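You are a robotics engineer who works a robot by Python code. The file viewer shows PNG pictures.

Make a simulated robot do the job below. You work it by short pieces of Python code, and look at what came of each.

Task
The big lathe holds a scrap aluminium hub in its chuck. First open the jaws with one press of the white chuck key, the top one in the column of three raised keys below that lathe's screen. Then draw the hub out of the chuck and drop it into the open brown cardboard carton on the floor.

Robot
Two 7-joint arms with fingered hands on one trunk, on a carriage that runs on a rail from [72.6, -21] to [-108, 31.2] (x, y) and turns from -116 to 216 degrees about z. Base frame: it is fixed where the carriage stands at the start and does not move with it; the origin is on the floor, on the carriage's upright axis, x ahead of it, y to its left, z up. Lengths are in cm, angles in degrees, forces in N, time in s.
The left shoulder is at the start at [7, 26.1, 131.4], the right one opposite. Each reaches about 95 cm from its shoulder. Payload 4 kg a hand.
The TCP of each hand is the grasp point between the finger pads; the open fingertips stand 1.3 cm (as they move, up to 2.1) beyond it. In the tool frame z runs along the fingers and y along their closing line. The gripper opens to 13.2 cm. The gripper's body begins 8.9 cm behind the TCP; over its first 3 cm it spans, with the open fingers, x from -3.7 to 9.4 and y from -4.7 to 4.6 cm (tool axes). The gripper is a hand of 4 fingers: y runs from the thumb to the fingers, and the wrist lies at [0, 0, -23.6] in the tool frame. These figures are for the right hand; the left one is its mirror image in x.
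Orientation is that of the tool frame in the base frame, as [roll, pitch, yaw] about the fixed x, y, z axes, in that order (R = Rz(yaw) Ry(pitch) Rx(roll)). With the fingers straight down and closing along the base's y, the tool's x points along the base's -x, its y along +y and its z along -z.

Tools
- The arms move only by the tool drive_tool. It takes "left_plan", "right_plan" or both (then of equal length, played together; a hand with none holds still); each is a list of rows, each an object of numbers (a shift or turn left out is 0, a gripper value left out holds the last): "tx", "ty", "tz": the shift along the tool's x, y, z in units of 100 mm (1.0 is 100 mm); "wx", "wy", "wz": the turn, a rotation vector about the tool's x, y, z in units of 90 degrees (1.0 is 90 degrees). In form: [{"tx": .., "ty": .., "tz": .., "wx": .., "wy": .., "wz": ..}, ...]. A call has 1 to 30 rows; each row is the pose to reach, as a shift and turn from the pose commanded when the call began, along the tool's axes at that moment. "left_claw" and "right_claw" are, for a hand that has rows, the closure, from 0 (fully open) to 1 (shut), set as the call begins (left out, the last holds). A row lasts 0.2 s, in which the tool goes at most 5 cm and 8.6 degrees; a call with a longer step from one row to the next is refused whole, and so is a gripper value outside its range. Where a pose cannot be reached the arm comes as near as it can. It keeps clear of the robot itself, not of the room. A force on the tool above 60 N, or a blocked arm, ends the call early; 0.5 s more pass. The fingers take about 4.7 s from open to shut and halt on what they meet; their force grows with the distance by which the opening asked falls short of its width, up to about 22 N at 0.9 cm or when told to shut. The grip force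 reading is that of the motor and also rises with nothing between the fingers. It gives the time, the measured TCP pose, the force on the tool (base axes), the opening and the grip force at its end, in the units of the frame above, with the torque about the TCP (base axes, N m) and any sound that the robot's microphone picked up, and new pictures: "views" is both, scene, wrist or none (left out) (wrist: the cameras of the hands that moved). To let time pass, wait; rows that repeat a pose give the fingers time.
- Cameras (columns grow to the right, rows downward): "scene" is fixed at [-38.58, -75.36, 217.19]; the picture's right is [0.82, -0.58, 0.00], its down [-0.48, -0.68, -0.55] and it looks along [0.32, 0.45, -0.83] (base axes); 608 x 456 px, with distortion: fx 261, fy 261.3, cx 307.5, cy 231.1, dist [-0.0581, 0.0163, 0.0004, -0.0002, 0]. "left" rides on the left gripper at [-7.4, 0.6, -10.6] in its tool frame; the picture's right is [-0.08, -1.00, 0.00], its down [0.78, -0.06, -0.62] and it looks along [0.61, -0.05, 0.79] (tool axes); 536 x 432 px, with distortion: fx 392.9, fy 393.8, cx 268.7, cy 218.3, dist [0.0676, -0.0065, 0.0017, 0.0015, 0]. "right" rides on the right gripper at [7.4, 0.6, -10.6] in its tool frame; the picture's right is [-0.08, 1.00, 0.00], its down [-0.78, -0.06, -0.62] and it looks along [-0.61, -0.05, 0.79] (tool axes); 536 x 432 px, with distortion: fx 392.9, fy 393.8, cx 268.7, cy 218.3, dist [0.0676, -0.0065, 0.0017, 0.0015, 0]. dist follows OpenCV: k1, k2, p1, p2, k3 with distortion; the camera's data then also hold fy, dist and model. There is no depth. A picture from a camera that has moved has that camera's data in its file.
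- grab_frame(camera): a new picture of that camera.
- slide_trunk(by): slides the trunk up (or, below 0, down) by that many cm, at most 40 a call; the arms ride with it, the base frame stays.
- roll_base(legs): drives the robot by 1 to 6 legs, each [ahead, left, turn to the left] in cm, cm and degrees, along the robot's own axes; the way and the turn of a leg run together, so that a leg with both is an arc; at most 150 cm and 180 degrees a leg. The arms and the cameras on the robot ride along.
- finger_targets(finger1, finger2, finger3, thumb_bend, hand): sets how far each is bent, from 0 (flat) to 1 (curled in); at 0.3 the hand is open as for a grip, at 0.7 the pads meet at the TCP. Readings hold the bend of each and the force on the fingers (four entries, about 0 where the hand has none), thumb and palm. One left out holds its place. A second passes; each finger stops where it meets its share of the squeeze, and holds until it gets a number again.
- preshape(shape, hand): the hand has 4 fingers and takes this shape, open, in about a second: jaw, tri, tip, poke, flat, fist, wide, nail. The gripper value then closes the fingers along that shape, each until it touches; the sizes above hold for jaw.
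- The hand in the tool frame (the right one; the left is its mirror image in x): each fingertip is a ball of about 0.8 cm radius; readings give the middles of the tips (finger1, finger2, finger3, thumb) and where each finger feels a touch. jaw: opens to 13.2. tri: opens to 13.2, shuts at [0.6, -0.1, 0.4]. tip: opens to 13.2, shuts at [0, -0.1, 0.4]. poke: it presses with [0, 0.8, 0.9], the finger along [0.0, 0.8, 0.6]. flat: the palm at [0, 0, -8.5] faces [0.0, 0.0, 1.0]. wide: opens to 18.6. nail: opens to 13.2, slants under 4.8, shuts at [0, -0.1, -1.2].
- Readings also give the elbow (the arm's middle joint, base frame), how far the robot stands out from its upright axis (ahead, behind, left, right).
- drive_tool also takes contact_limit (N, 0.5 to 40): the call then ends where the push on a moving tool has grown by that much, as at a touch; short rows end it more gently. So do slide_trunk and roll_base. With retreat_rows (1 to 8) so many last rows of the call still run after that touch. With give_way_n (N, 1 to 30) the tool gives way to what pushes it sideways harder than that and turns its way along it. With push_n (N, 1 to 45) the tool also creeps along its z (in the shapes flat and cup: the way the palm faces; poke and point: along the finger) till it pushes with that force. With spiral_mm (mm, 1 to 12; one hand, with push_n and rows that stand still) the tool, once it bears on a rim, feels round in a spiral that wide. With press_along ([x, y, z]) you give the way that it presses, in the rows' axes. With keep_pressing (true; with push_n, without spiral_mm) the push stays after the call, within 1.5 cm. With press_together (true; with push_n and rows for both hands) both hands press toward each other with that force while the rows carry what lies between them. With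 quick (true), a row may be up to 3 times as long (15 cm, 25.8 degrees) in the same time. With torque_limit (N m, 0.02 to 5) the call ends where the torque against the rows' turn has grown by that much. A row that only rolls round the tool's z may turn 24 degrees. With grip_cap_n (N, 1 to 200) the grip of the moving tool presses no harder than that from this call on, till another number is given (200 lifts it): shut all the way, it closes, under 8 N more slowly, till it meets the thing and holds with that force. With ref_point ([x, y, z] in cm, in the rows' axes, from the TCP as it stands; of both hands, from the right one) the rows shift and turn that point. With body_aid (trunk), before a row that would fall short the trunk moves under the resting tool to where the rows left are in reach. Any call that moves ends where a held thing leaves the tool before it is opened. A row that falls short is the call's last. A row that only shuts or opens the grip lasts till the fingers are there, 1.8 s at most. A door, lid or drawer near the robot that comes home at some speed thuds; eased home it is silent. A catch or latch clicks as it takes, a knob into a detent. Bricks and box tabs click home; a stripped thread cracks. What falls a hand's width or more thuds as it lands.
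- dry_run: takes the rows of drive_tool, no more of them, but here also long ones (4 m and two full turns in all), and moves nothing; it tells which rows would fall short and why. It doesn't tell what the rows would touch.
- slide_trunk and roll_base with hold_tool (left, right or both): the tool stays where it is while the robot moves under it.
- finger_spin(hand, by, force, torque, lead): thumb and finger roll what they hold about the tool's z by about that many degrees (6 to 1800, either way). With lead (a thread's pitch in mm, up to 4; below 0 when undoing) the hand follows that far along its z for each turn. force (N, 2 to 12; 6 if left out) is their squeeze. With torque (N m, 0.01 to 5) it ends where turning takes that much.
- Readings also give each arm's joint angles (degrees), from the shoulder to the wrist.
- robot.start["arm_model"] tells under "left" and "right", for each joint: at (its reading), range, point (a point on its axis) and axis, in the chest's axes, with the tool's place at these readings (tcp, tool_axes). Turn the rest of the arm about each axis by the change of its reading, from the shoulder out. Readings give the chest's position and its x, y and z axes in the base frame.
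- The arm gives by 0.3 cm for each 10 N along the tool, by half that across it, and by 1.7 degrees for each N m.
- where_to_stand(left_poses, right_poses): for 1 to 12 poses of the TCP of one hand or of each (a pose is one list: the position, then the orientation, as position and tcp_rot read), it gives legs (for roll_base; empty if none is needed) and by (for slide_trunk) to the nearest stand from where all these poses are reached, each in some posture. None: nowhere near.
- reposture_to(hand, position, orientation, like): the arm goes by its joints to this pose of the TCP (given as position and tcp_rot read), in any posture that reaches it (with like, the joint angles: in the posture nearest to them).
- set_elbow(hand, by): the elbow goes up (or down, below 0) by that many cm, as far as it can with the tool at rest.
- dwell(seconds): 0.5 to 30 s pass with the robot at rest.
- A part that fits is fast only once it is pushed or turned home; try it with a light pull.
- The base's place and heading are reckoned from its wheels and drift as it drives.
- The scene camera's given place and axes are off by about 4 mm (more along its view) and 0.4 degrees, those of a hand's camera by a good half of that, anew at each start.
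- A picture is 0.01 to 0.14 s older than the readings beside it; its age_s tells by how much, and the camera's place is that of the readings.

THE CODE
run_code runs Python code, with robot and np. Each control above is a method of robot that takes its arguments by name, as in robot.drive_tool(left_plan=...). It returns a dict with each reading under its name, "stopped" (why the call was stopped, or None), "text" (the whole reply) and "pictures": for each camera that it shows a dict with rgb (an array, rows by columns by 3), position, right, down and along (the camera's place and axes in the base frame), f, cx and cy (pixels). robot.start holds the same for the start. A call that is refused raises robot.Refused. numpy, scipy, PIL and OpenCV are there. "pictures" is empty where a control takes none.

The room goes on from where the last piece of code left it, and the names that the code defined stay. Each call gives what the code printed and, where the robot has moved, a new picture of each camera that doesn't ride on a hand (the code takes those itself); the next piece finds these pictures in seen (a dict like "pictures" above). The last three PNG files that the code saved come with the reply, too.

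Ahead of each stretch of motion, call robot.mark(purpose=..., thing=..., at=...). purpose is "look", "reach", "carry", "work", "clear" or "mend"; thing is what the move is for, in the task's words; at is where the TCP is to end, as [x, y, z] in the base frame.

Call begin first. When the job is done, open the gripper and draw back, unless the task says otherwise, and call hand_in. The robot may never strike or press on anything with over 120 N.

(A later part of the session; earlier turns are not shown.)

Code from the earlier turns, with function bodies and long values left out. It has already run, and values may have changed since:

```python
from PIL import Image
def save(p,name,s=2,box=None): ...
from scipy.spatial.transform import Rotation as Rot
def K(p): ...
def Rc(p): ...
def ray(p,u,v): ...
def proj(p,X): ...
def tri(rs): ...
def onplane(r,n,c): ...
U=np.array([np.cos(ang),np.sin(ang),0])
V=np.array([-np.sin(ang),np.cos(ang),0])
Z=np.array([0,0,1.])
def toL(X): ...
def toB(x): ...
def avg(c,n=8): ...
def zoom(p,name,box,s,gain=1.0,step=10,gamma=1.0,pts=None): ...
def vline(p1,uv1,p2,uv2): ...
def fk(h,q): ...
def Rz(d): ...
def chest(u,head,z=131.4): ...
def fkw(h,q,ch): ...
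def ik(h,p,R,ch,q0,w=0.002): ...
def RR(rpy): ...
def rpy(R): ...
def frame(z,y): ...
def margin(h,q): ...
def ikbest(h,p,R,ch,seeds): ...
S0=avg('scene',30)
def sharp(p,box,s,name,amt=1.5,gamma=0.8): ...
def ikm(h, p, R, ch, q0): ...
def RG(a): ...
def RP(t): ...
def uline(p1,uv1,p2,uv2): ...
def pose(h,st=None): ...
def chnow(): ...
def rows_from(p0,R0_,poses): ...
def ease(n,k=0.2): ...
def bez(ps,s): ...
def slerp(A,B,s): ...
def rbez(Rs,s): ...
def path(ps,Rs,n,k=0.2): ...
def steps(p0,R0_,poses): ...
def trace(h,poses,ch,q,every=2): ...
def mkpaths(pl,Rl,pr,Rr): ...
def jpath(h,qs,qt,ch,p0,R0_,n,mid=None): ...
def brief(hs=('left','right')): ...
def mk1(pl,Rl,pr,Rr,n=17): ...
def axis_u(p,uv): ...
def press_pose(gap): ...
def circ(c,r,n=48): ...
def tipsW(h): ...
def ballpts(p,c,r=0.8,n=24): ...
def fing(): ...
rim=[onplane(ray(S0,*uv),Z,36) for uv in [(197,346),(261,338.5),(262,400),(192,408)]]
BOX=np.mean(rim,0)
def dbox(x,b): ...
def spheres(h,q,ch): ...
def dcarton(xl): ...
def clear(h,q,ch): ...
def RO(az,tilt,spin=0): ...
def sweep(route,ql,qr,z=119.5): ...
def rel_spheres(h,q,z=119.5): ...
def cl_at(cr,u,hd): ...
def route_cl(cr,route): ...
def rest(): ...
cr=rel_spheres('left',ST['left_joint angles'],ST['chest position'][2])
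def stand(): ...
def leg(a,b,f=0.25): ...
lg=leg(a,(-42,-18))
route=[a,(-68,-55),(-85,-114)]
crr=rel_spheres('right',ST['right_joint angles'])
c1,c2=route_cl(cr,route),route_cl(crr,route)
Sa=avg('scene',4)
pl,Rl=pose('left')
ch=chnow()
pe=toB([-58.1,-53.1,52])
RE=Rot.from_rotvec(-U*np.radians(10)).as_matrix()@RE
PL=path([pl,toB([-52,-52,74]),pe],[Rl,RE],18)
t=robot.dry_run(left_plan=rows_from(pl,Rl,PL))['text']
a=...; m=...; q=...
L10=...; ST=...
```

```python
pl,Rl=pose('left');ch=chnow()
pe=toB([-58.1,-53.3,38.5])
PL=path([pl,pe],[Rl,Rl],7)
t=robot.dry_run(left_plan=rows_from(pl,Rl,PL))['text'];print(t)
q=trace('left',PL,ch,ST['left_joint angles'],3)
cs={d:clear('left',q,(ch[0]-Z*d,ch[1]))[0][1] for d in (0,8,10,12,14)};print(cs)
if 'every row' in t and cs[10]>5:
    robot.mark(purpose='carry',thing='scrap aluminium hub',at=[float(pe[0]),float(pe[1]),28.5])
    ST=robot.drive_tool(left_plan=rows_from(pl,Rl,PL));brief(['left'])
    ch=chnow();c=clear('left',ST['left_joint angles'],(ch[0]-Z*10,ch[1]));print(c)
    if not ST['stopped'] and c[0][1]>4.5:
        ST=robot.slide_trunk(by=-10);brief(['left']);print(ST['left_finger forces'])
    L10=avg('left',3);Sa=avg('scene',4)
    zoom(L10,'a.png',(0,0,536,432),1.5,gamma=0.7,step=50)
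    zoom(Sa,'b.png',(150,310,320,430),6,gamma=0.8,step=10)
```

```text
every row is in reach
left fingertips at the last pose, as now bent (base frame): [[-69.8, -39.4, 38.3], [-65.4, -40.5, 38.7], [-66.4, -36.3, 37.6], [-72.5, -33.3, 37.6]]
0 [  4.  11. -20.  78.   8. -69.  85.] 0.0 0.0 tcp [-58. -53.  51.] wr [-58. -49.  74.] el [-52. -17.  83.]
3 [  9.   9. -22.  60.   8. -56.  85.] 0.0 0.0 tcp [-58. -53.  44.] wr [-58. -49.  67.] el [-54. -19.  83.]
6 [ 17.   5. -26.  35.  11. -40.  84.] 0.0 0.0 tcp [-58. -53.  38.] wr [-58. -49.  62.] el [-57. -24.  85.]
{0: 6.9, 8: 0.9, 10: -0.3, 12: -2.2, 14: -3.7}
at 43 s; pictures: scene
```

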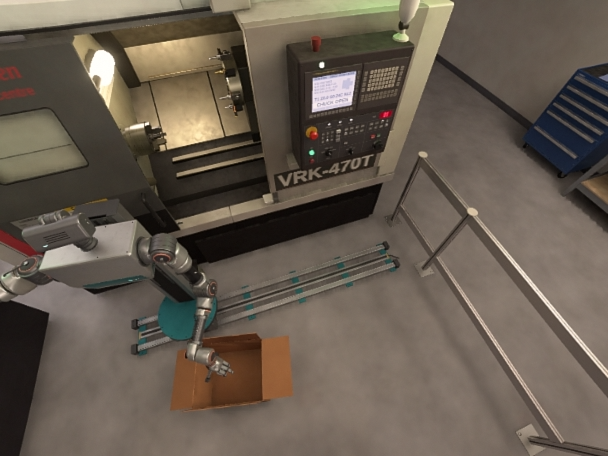

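```python
for tilt in (0,-10,-18):
  for v in (-53,-55):
    for z in (46,43):
        R=Rot.from_rotvec(-U*np.radians(tilt)).as_matrix()@RO(-30,0);pe=toB([-57,v,z])
        q=np.array(ST['left_joint angles'])
        for p,R_ in path([pl,pe],[Rl,R],4): q,e_,a=ik('left',p,R_,ch,q,w=0.01)
        print(tilt,v,z,q.round(0),round(e_,1),{zz:clear('left',q,(ch[0]-Z*(z-zz),ch[1]))[0][1] for zz in (36,33,30,27)})
```

```text
0 -53 46 [ 14.  10. -22.  58.  15. -69.  81.] 0.0 {36: 4.6, 33: 1.8, 30: -0.7, 27: -3.3}
0 -53 43 [ 17.   8. -23.  47.  16. -62.  79.] 0.0 {36: 6.3, 33: 3.5, 30: 1.0, 27: -1.3}
0 -55 46 [ 18.   9. -22.  52.  16. -67.  80.] 0.0 {36: 5.2, 33: 2.9, 30: -0.1, 27: -3.1}
0 -55 43 [ 22.   7. -24.  40.  18. -59.  78.] 0.0 {36: 5.3, 33: 5.2, 30: 2.7, 27: -0.3}
-10 -53 46 [ 23.   8. -23.  44.  21. -74.  77.] 0.0 {36: 5.4, 33: 3.8, 30: 0.8, 27: -2.2}
-10 -53 43 [ 30.   5. -27.  26.  25. -63.  74.] 0.0 {36: 5.5, 33: 5.5, 30: 4.7, 27: 1.8}
-10 -55 46 [ 29.   7. -25.  35.  23. -70.  75.] 0.0 {36: 3.5, 33: 3.5, 30: 2.4, 27: -0.4}
-10 -55 43 [ 36.   7. -50.  19.  46. -57.  76.] 0.4 {36: 3.9, 33: 3.9, 30: 3.9, 27: 3.9}
-18 -53 46 [ 36.   5. -33.  21.  33. -71.  73.] 0.1 {36: 4.3, 33: 4.3, 30: 4.3, 27: 2.4}
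-18 -53 43 [ 38.   8. -67.  20.  64. -61.  77.] 1.0 {36: 5.2, 33: 5.2, 30: 5.2, 27: 5.1}
-18 -55 46 [ 40.   8. -57.  20.  55. -66.  75.] 0.6 {36: 2.9, 33: 2.9, 30: 2.9, 27: 2.9}
-18 -55 43 [ 40.   9. -78.  20.  73. -58.  78.] 1.6 {36: 4.0, 33: 4.0, 30: 4.0, 27: 4.0}
at 43 s; pictures: none, as the robot has not moved
```

```python
pe=toB([-57.5,-54.7,42]);RE=RO(-30,0)
PL=path([pl,pe],[Rl,RE],7)
t=robot.dry_run(left_plan=rows_from(pl,Rl,PL))['text'];assert 'every row' in t,t
robot.mark(purpose='carry',thing='scrap aluminium hub',at=[float(pe[0]),float(pe[1]),33.0])
ST=robot.drive_tool(left_plan=rows_from(pl,Rl,PL));brief(['left'])
ch=chnow();c=clear('left',ST['left_joint angles'],(ch[0]-Z*9,ch[1]));print(c)
if not ST['stopped'] and c[0][1]>4:
    ST=robot.slide_trunk(by=-9);brief(['left']);print(ST['left_finger forces'])
L10=avg('left',3);Sa=avg('scene',4)
zoom(L10,'a.png',(0,0,536,432),1.5,gamma=0.7,step=50)
zoom(Sa,'b.png',(150,310,320,430),6,gamma=0.8,step=10)
```

```text
t 45.4 stopped None {}
left L [-57.49 -54.88  42.08] [-179.7, -0.4, 43.7] F(L) [-1.02  0.64  0.9 ] T [0.01, 0.02, 0.0] gap 5.22 gf 13.6 q [24.3, 5.7, -24.4, 34.2, 17.9, -56.3, 77.1] el [-56.9  -28.22  86.81]
chest [-82.24  -0.1  119.52]
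[('carton', 5.2), ('handle', 39.4)]
t 47.0 stopped None {}
left L [-57.42 -54.76  33.04] [-179.8, -0.4, 43.7] F(L) [ 0.23  0.28 -0.1 ] T [0.02, 0.03, -0.01] gap 5.22 gf 13.4 q [24.1, 6.2, -25.6, 34.9, 18.7, -56.4, 77.8] el [-56.55 -28.26  77.59]
chest [-82.13  -0.11 110.4 ]
[6.7, 0.1, 6.9, 0.0, 12.9, 0.0]
at 47 s; pictures: scene, a.png, b.png
```

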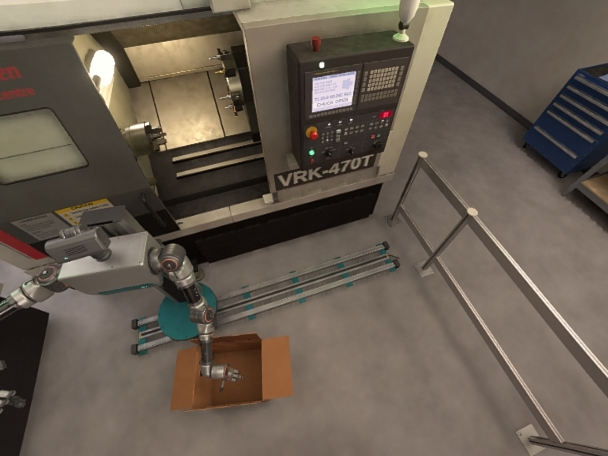

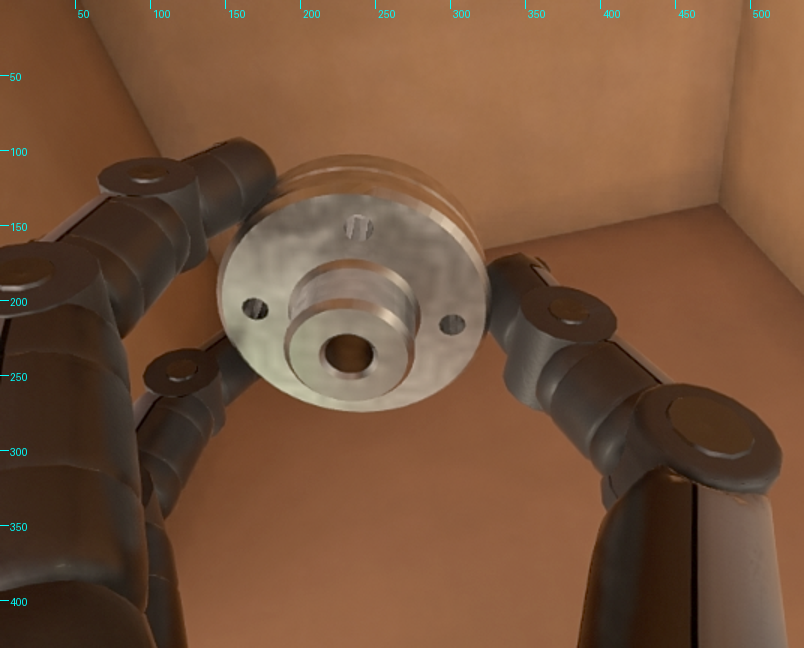

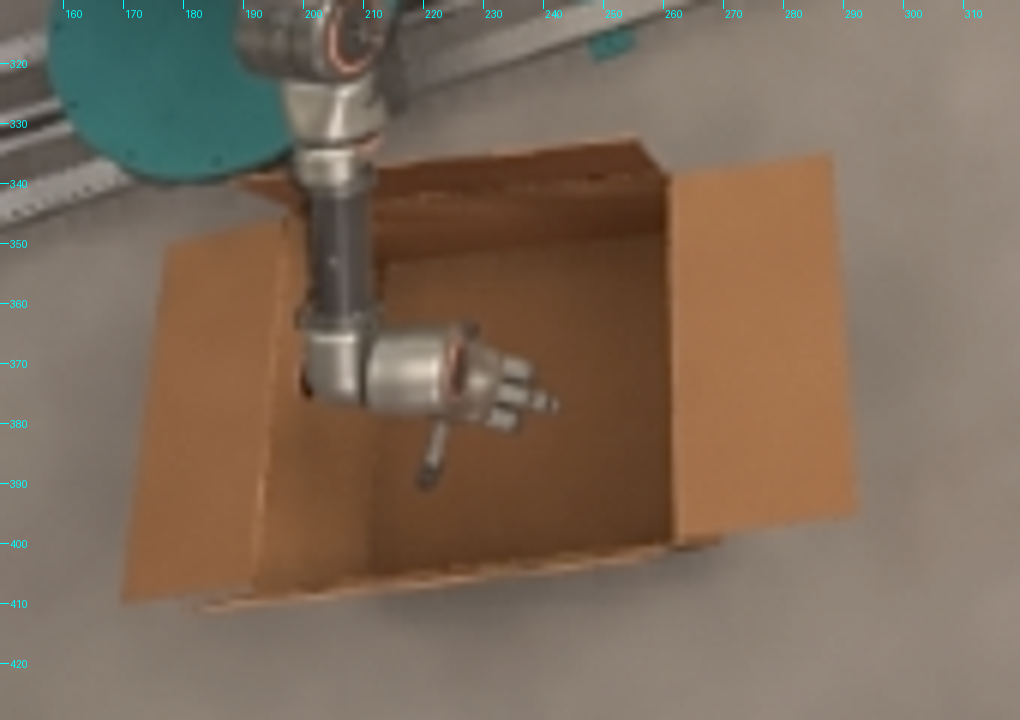

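```python
pl,Rl=pose('left')
pup=toB([-44,-44,70])
robot.mark(purpose='clear',thing='scrap aluminium hub',at=[float(x) for x in pup])
ST=robot.drive_tool(left_plan=[dict(tz=0.0)],left_claw=0.0);brief(['left']);rest();fing()
L11=avg('left',3)
zoom(L11,'a.png',(0,0,536,432),1.5,gamma=0.7,step=50)
pl,Rl=pose('left');ch=chnow()
PL=path([pl,pl+Z*30+V*2,pup],[Rl,Rl,RO(-45,25,-15)],16)
print(steps(pl,Rl,PL),robot.dry_run(left_plan=rows_from(pl,Rl,PL))['text'])
q=np.array(ST['left_joint angles'])
for i,(p,R) in enumerate(PL):
    q,e_,a=ik('left',p,R,ch,q,w=0.01)
    if i%2: print(i,q.round(0),toL(p).round(0),clear('left',q,ch))
```

```text
t 48.3 stopped None {'heard': 'thud'}
left L [-57.41 -54.71  33.  ] [-179.8, -0.4, 43.7] F(L) [0.1  0.03 0.1 ] T [0.03, -0.04, 0.01] gap 9.86 gf 0.1 q [24.0, 6.3, -25.7, 34.9, 18.7, -56.3, 77.8] el [-56.45 -28.12  77.34]
chest [-82.14  -0.1  110.4 ]
['clock: 48.3', "left joints allow a turn about the tool's z of: [280.0, -100.0]", 'trunk travel left (down, up): [-58.2, 35.8]', 'robot x, y, heading: [-78.81, 22.69, -113.1]', 'stands out: [61.2, 34.1, 178.9, 65.0]', 'chest position: [-78.94, 22.71, 110.4]', 'chest axes: [[-0.3932, -0.9195, 0.0], [0.9195, -0.3932, 0.0], [0.0, 0.0, 1.0]]', 'heard: thud']
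[[-2.26, 5.69, 0.64], [-0.01, 7.28, 0.53], [2.31, 5.71, 0.58], [0.07, -5.76, 0.45]] [0.4, 0.3, 0.4, 0.45] [0.0, 0.1, 0.0, 0.1, 0.1, 0.0] {}
[array([-53.62, -59.52,  32.32]), array([-51.12, -58.38,  32.44]), array([-51.31, -55.58,  32.42]), array([-62.35, -51.75,  32.57])]
(np.float64(3.8415961166330854), np.float64(3.087756069175132)) every row is in reach
left fingertips at the last pose, as now bent (base frame): [[-51.4, -36.2, 72.7], [-49.6, -34.9, 72.6], [-48.1, -33.1, 72.2], [-59.2, -25.4, 66.7]]
1 [ 17.   9. -23.  54.  16. -68.  80.] [-57. -54.  37.] [('carton', 5.7), ('handle', 39.4)]
3 [ 11.  12. -19.  77.  14. -83.  83.] [-57. -54.  44.] [('carton', 6.7), ('handle', 39.4)]
5 [  7.  14. -17.  93.  13. -94.  84.] [-56. -52.  51.] [('carton', 9.8), ('handle', 39.4)]
7 [   4.   16.  -15.  106.   11. -103.   85.] [-54. -51.  57.] [('carton', 9.2), ('handle', 39.4)]
9 [   1.   19.  -14.  116.    9. -108.   85.] [-52. -49.  62.] [('carton', 9.8), ('handle', 39.4)]
11 [  -3.   22.  -12.  125.    7. -111.   84.] [-49. -47.  66.] [('carton', 10.3), ('handle', 39.4)]
13 [  -8.   25.  -10.  133.    3. -111.   84.] [-46. -45.  69.] [('carton', 11.1), ('handle', 39.4)]
15 [ -12.   26.   -8.  136.    1. -109.   84.] [-44. -44.  70.] [('carton', 11.5), ('handle', 39.4)]
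at 49 s; pictures: scene, a.png
```

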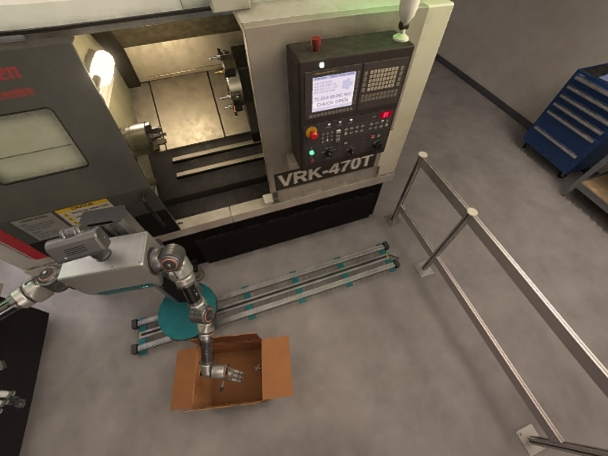

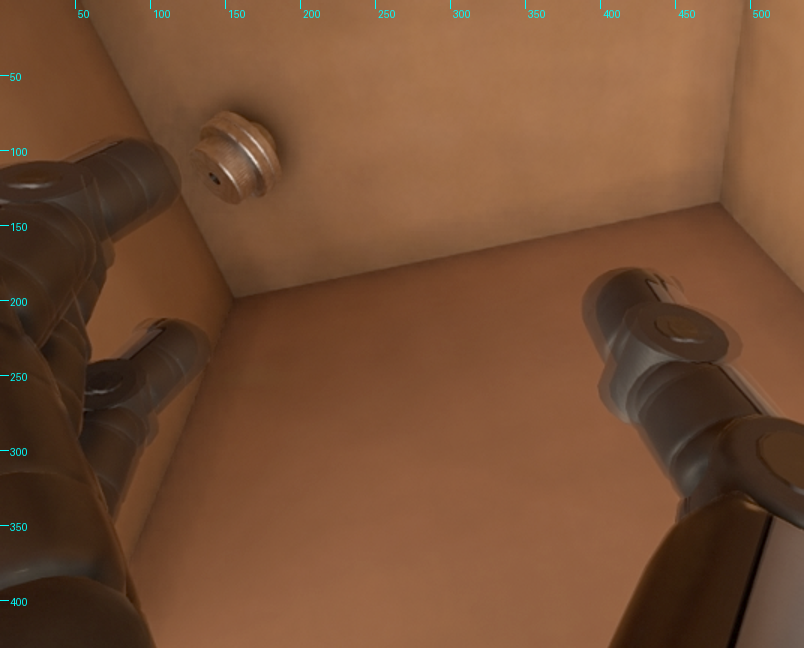

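```python
ST=robot.drive_tool(left_plan=rows_from(pl,Rl,PL));brief();rest()
Sa=avg('scene',10);L12=avg('left',3)
zoom(Sa,'a.png',(150,310,320,430),6,gamma=0.8,step=10)
zoom(L12,'b.png',(0,0,536,432),1.5,gamma=0.7,step=50)
Image.fromarray(np.vstack([S0['rgb'][0:235,60:440],Sa['rgb'][0:235,60:440]])).resize((1140,1410),Image.LANCZOS).save('c.png')
```

```text
t 52.4 stopped None {}
left L [-44.09 -43.76  70.08] [155.7, 6.3, 42.6] F(L) [ 0.4   0.43 -0.2 ] T [-0.01, -0.01, 0.01] gap 13.18 gf 0.0 q [-12.5, 26.2, -7.8, 135.8, 0.4, -108.7, 83.6] el [-40.66  -8.14  77.19]
right L [-102.6   -55.7   121.78] [104.7, -0.1, 43.0] F(L) [-0.07 -0.12 -0.6 ] T [0.01, 0.0, -0.02] gap 0.0 gf 0.0 q [90.9, 60.2, -59.5, 121.7, 108.6, -40.6, -0.2] el [-142.17  -20.86  112.57]
chest [-82.14  -0.11 110.41]
['clock: 52.4', "left joints allow a turn about the tool's z of: [310.0, -100.0]", 'trunk travel left (down, up): [-58.2, 35.8]', 'robot x, y, heading: [-78.81, 22.69, -113.1]', 'stands out: [60.5, 34.1, 178.9, 65.0]', 'chest position: [-78.94, 22.7, 110.41]', 'chest axes: [[-0.3932, -0.9195, -0.0001], [0.9195, -0.3932, -0.0001], [0.0, -0.0001, 1.0]]']
at 52 s; pictures: scene, a.png, b.png, c.png
```

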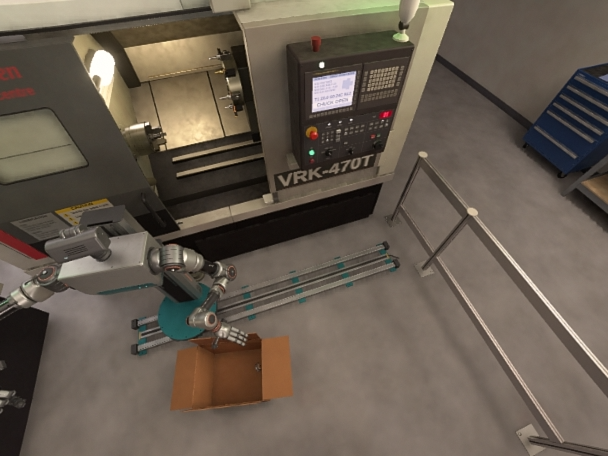

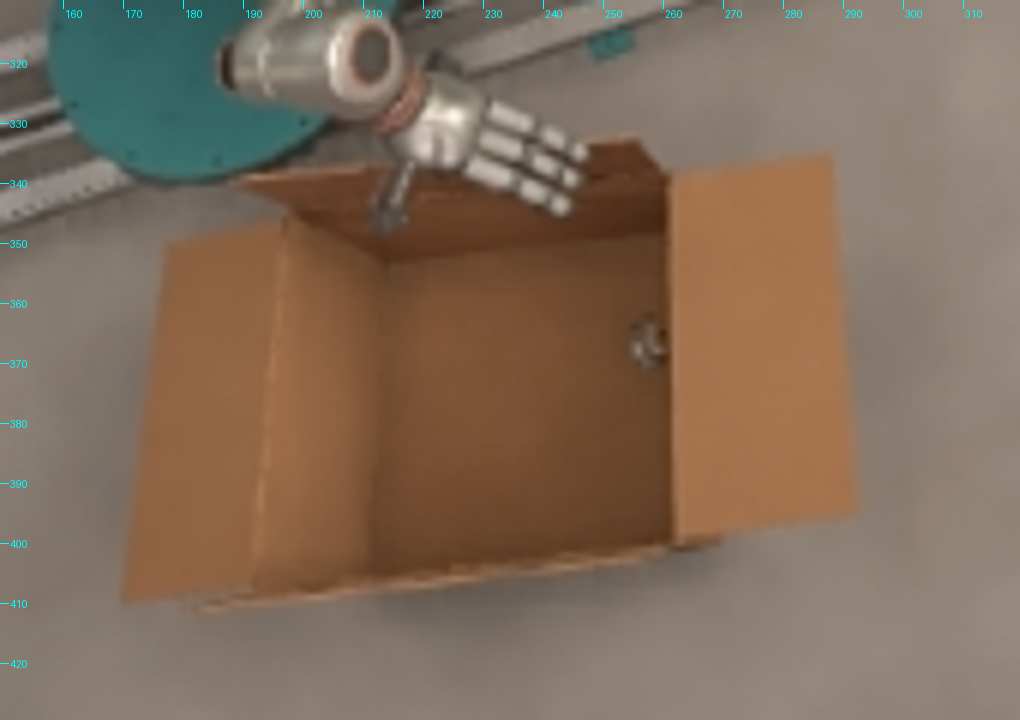

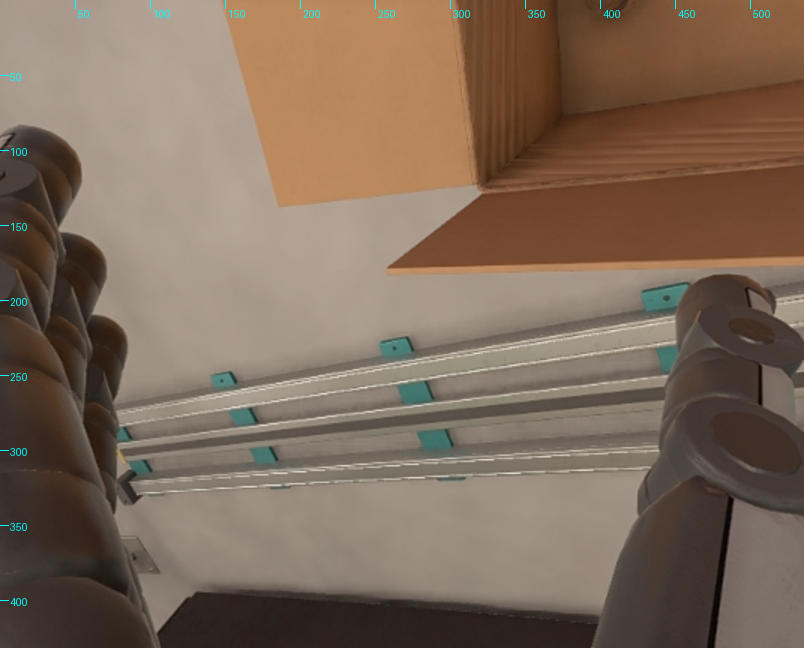

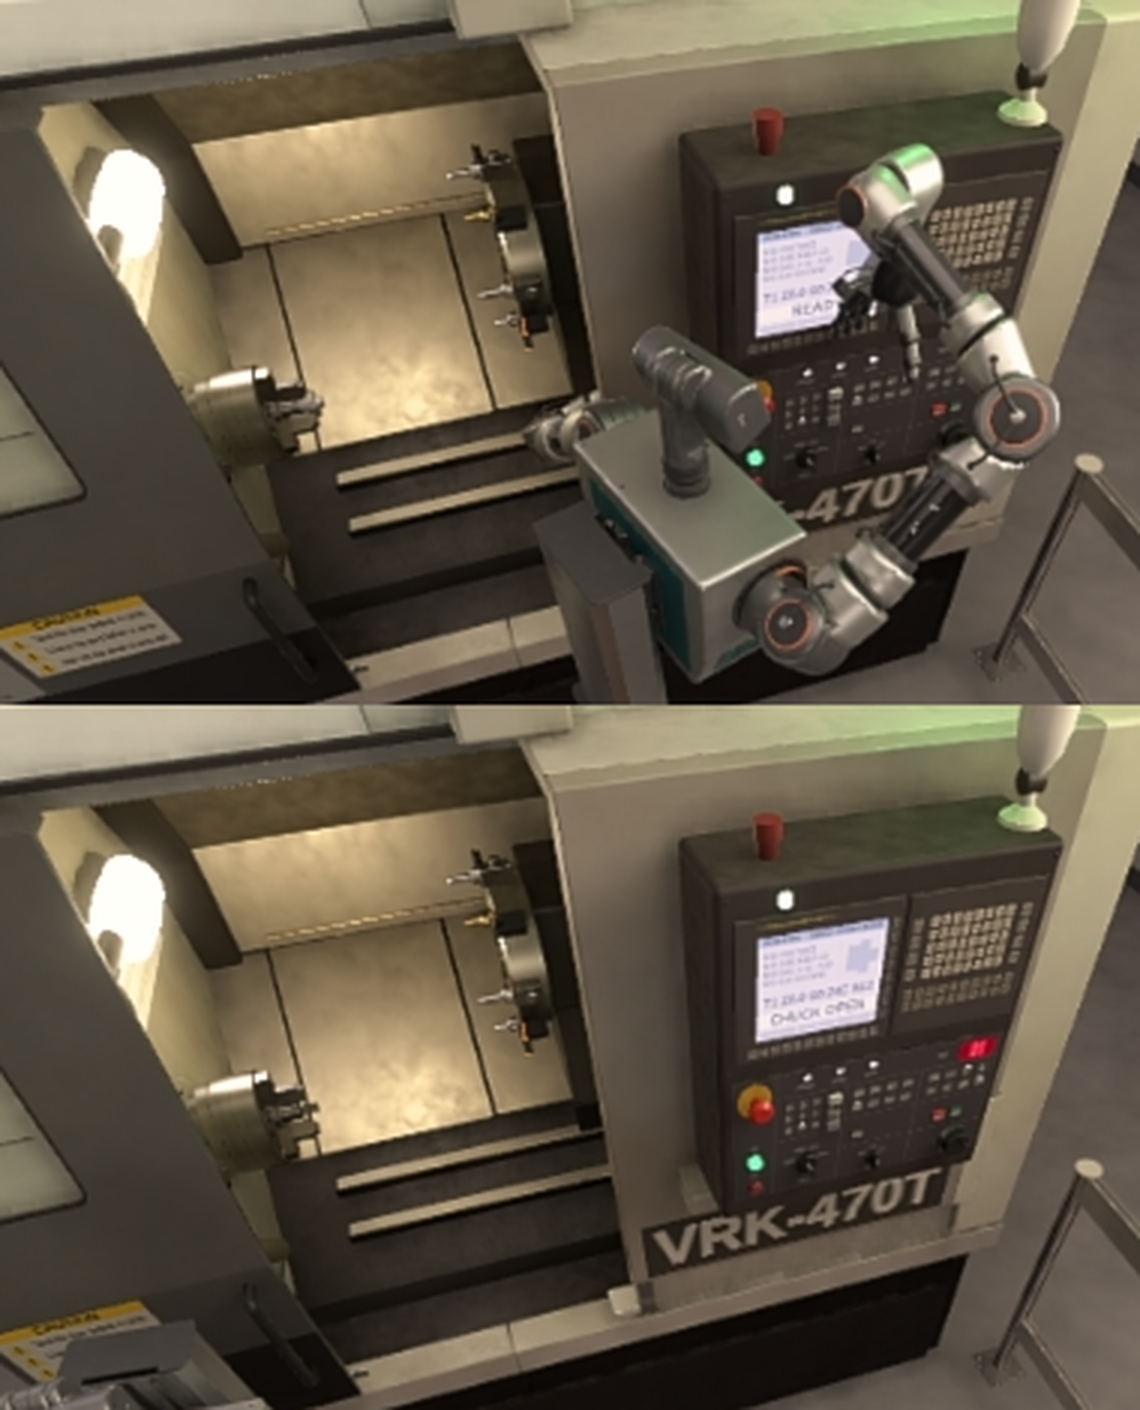

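```python
robot.mark(purpose='clear',thing='white chuck key',at=[float(x) for x in ST['right_position']])
ST=robot.preshape(shape='jaw',hand='right');brief()
```

```text
t 53.2 stopped None {}
left L [-44.1  -43.78  70.08] [155.7, 6.3, 42.6] F(L) [-0.37  0.2  -1.1 ] T [0.0, 0.01, 0.0] gap 13.18 gf 0.1 q [-12.4, 26.2, -7.9, 135.7, 0.4, -108.8, 83.6] el [-40.66  -8.14  77.19]
right L [-102.6   -55.69  121.79] [104.7, -0.1, 43.0] F(L) [-0.78  0.19 -0.5 ] T [0.03, 0.03, 0.03] gap 13.19 gf 0.1 q [90.9, 60.2, -59.5, 121.7, 108.6, -40.6, -0.2] el [-142.17  -20.86  112.57]
chest [-82.14  -0.1  110.41]
at 53 s; pictures: scene
```

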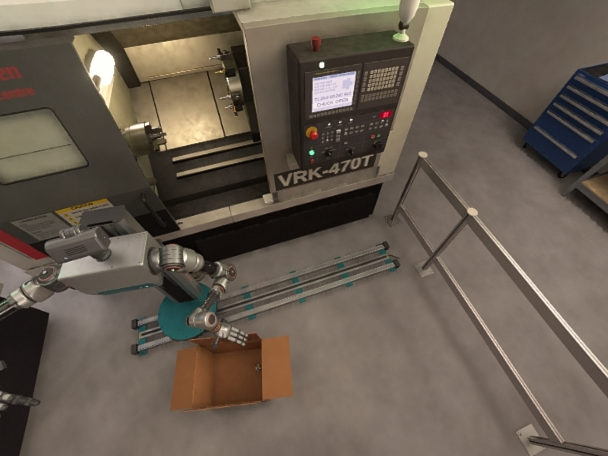

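Request:
hand_in()

```text
Handed in.
```

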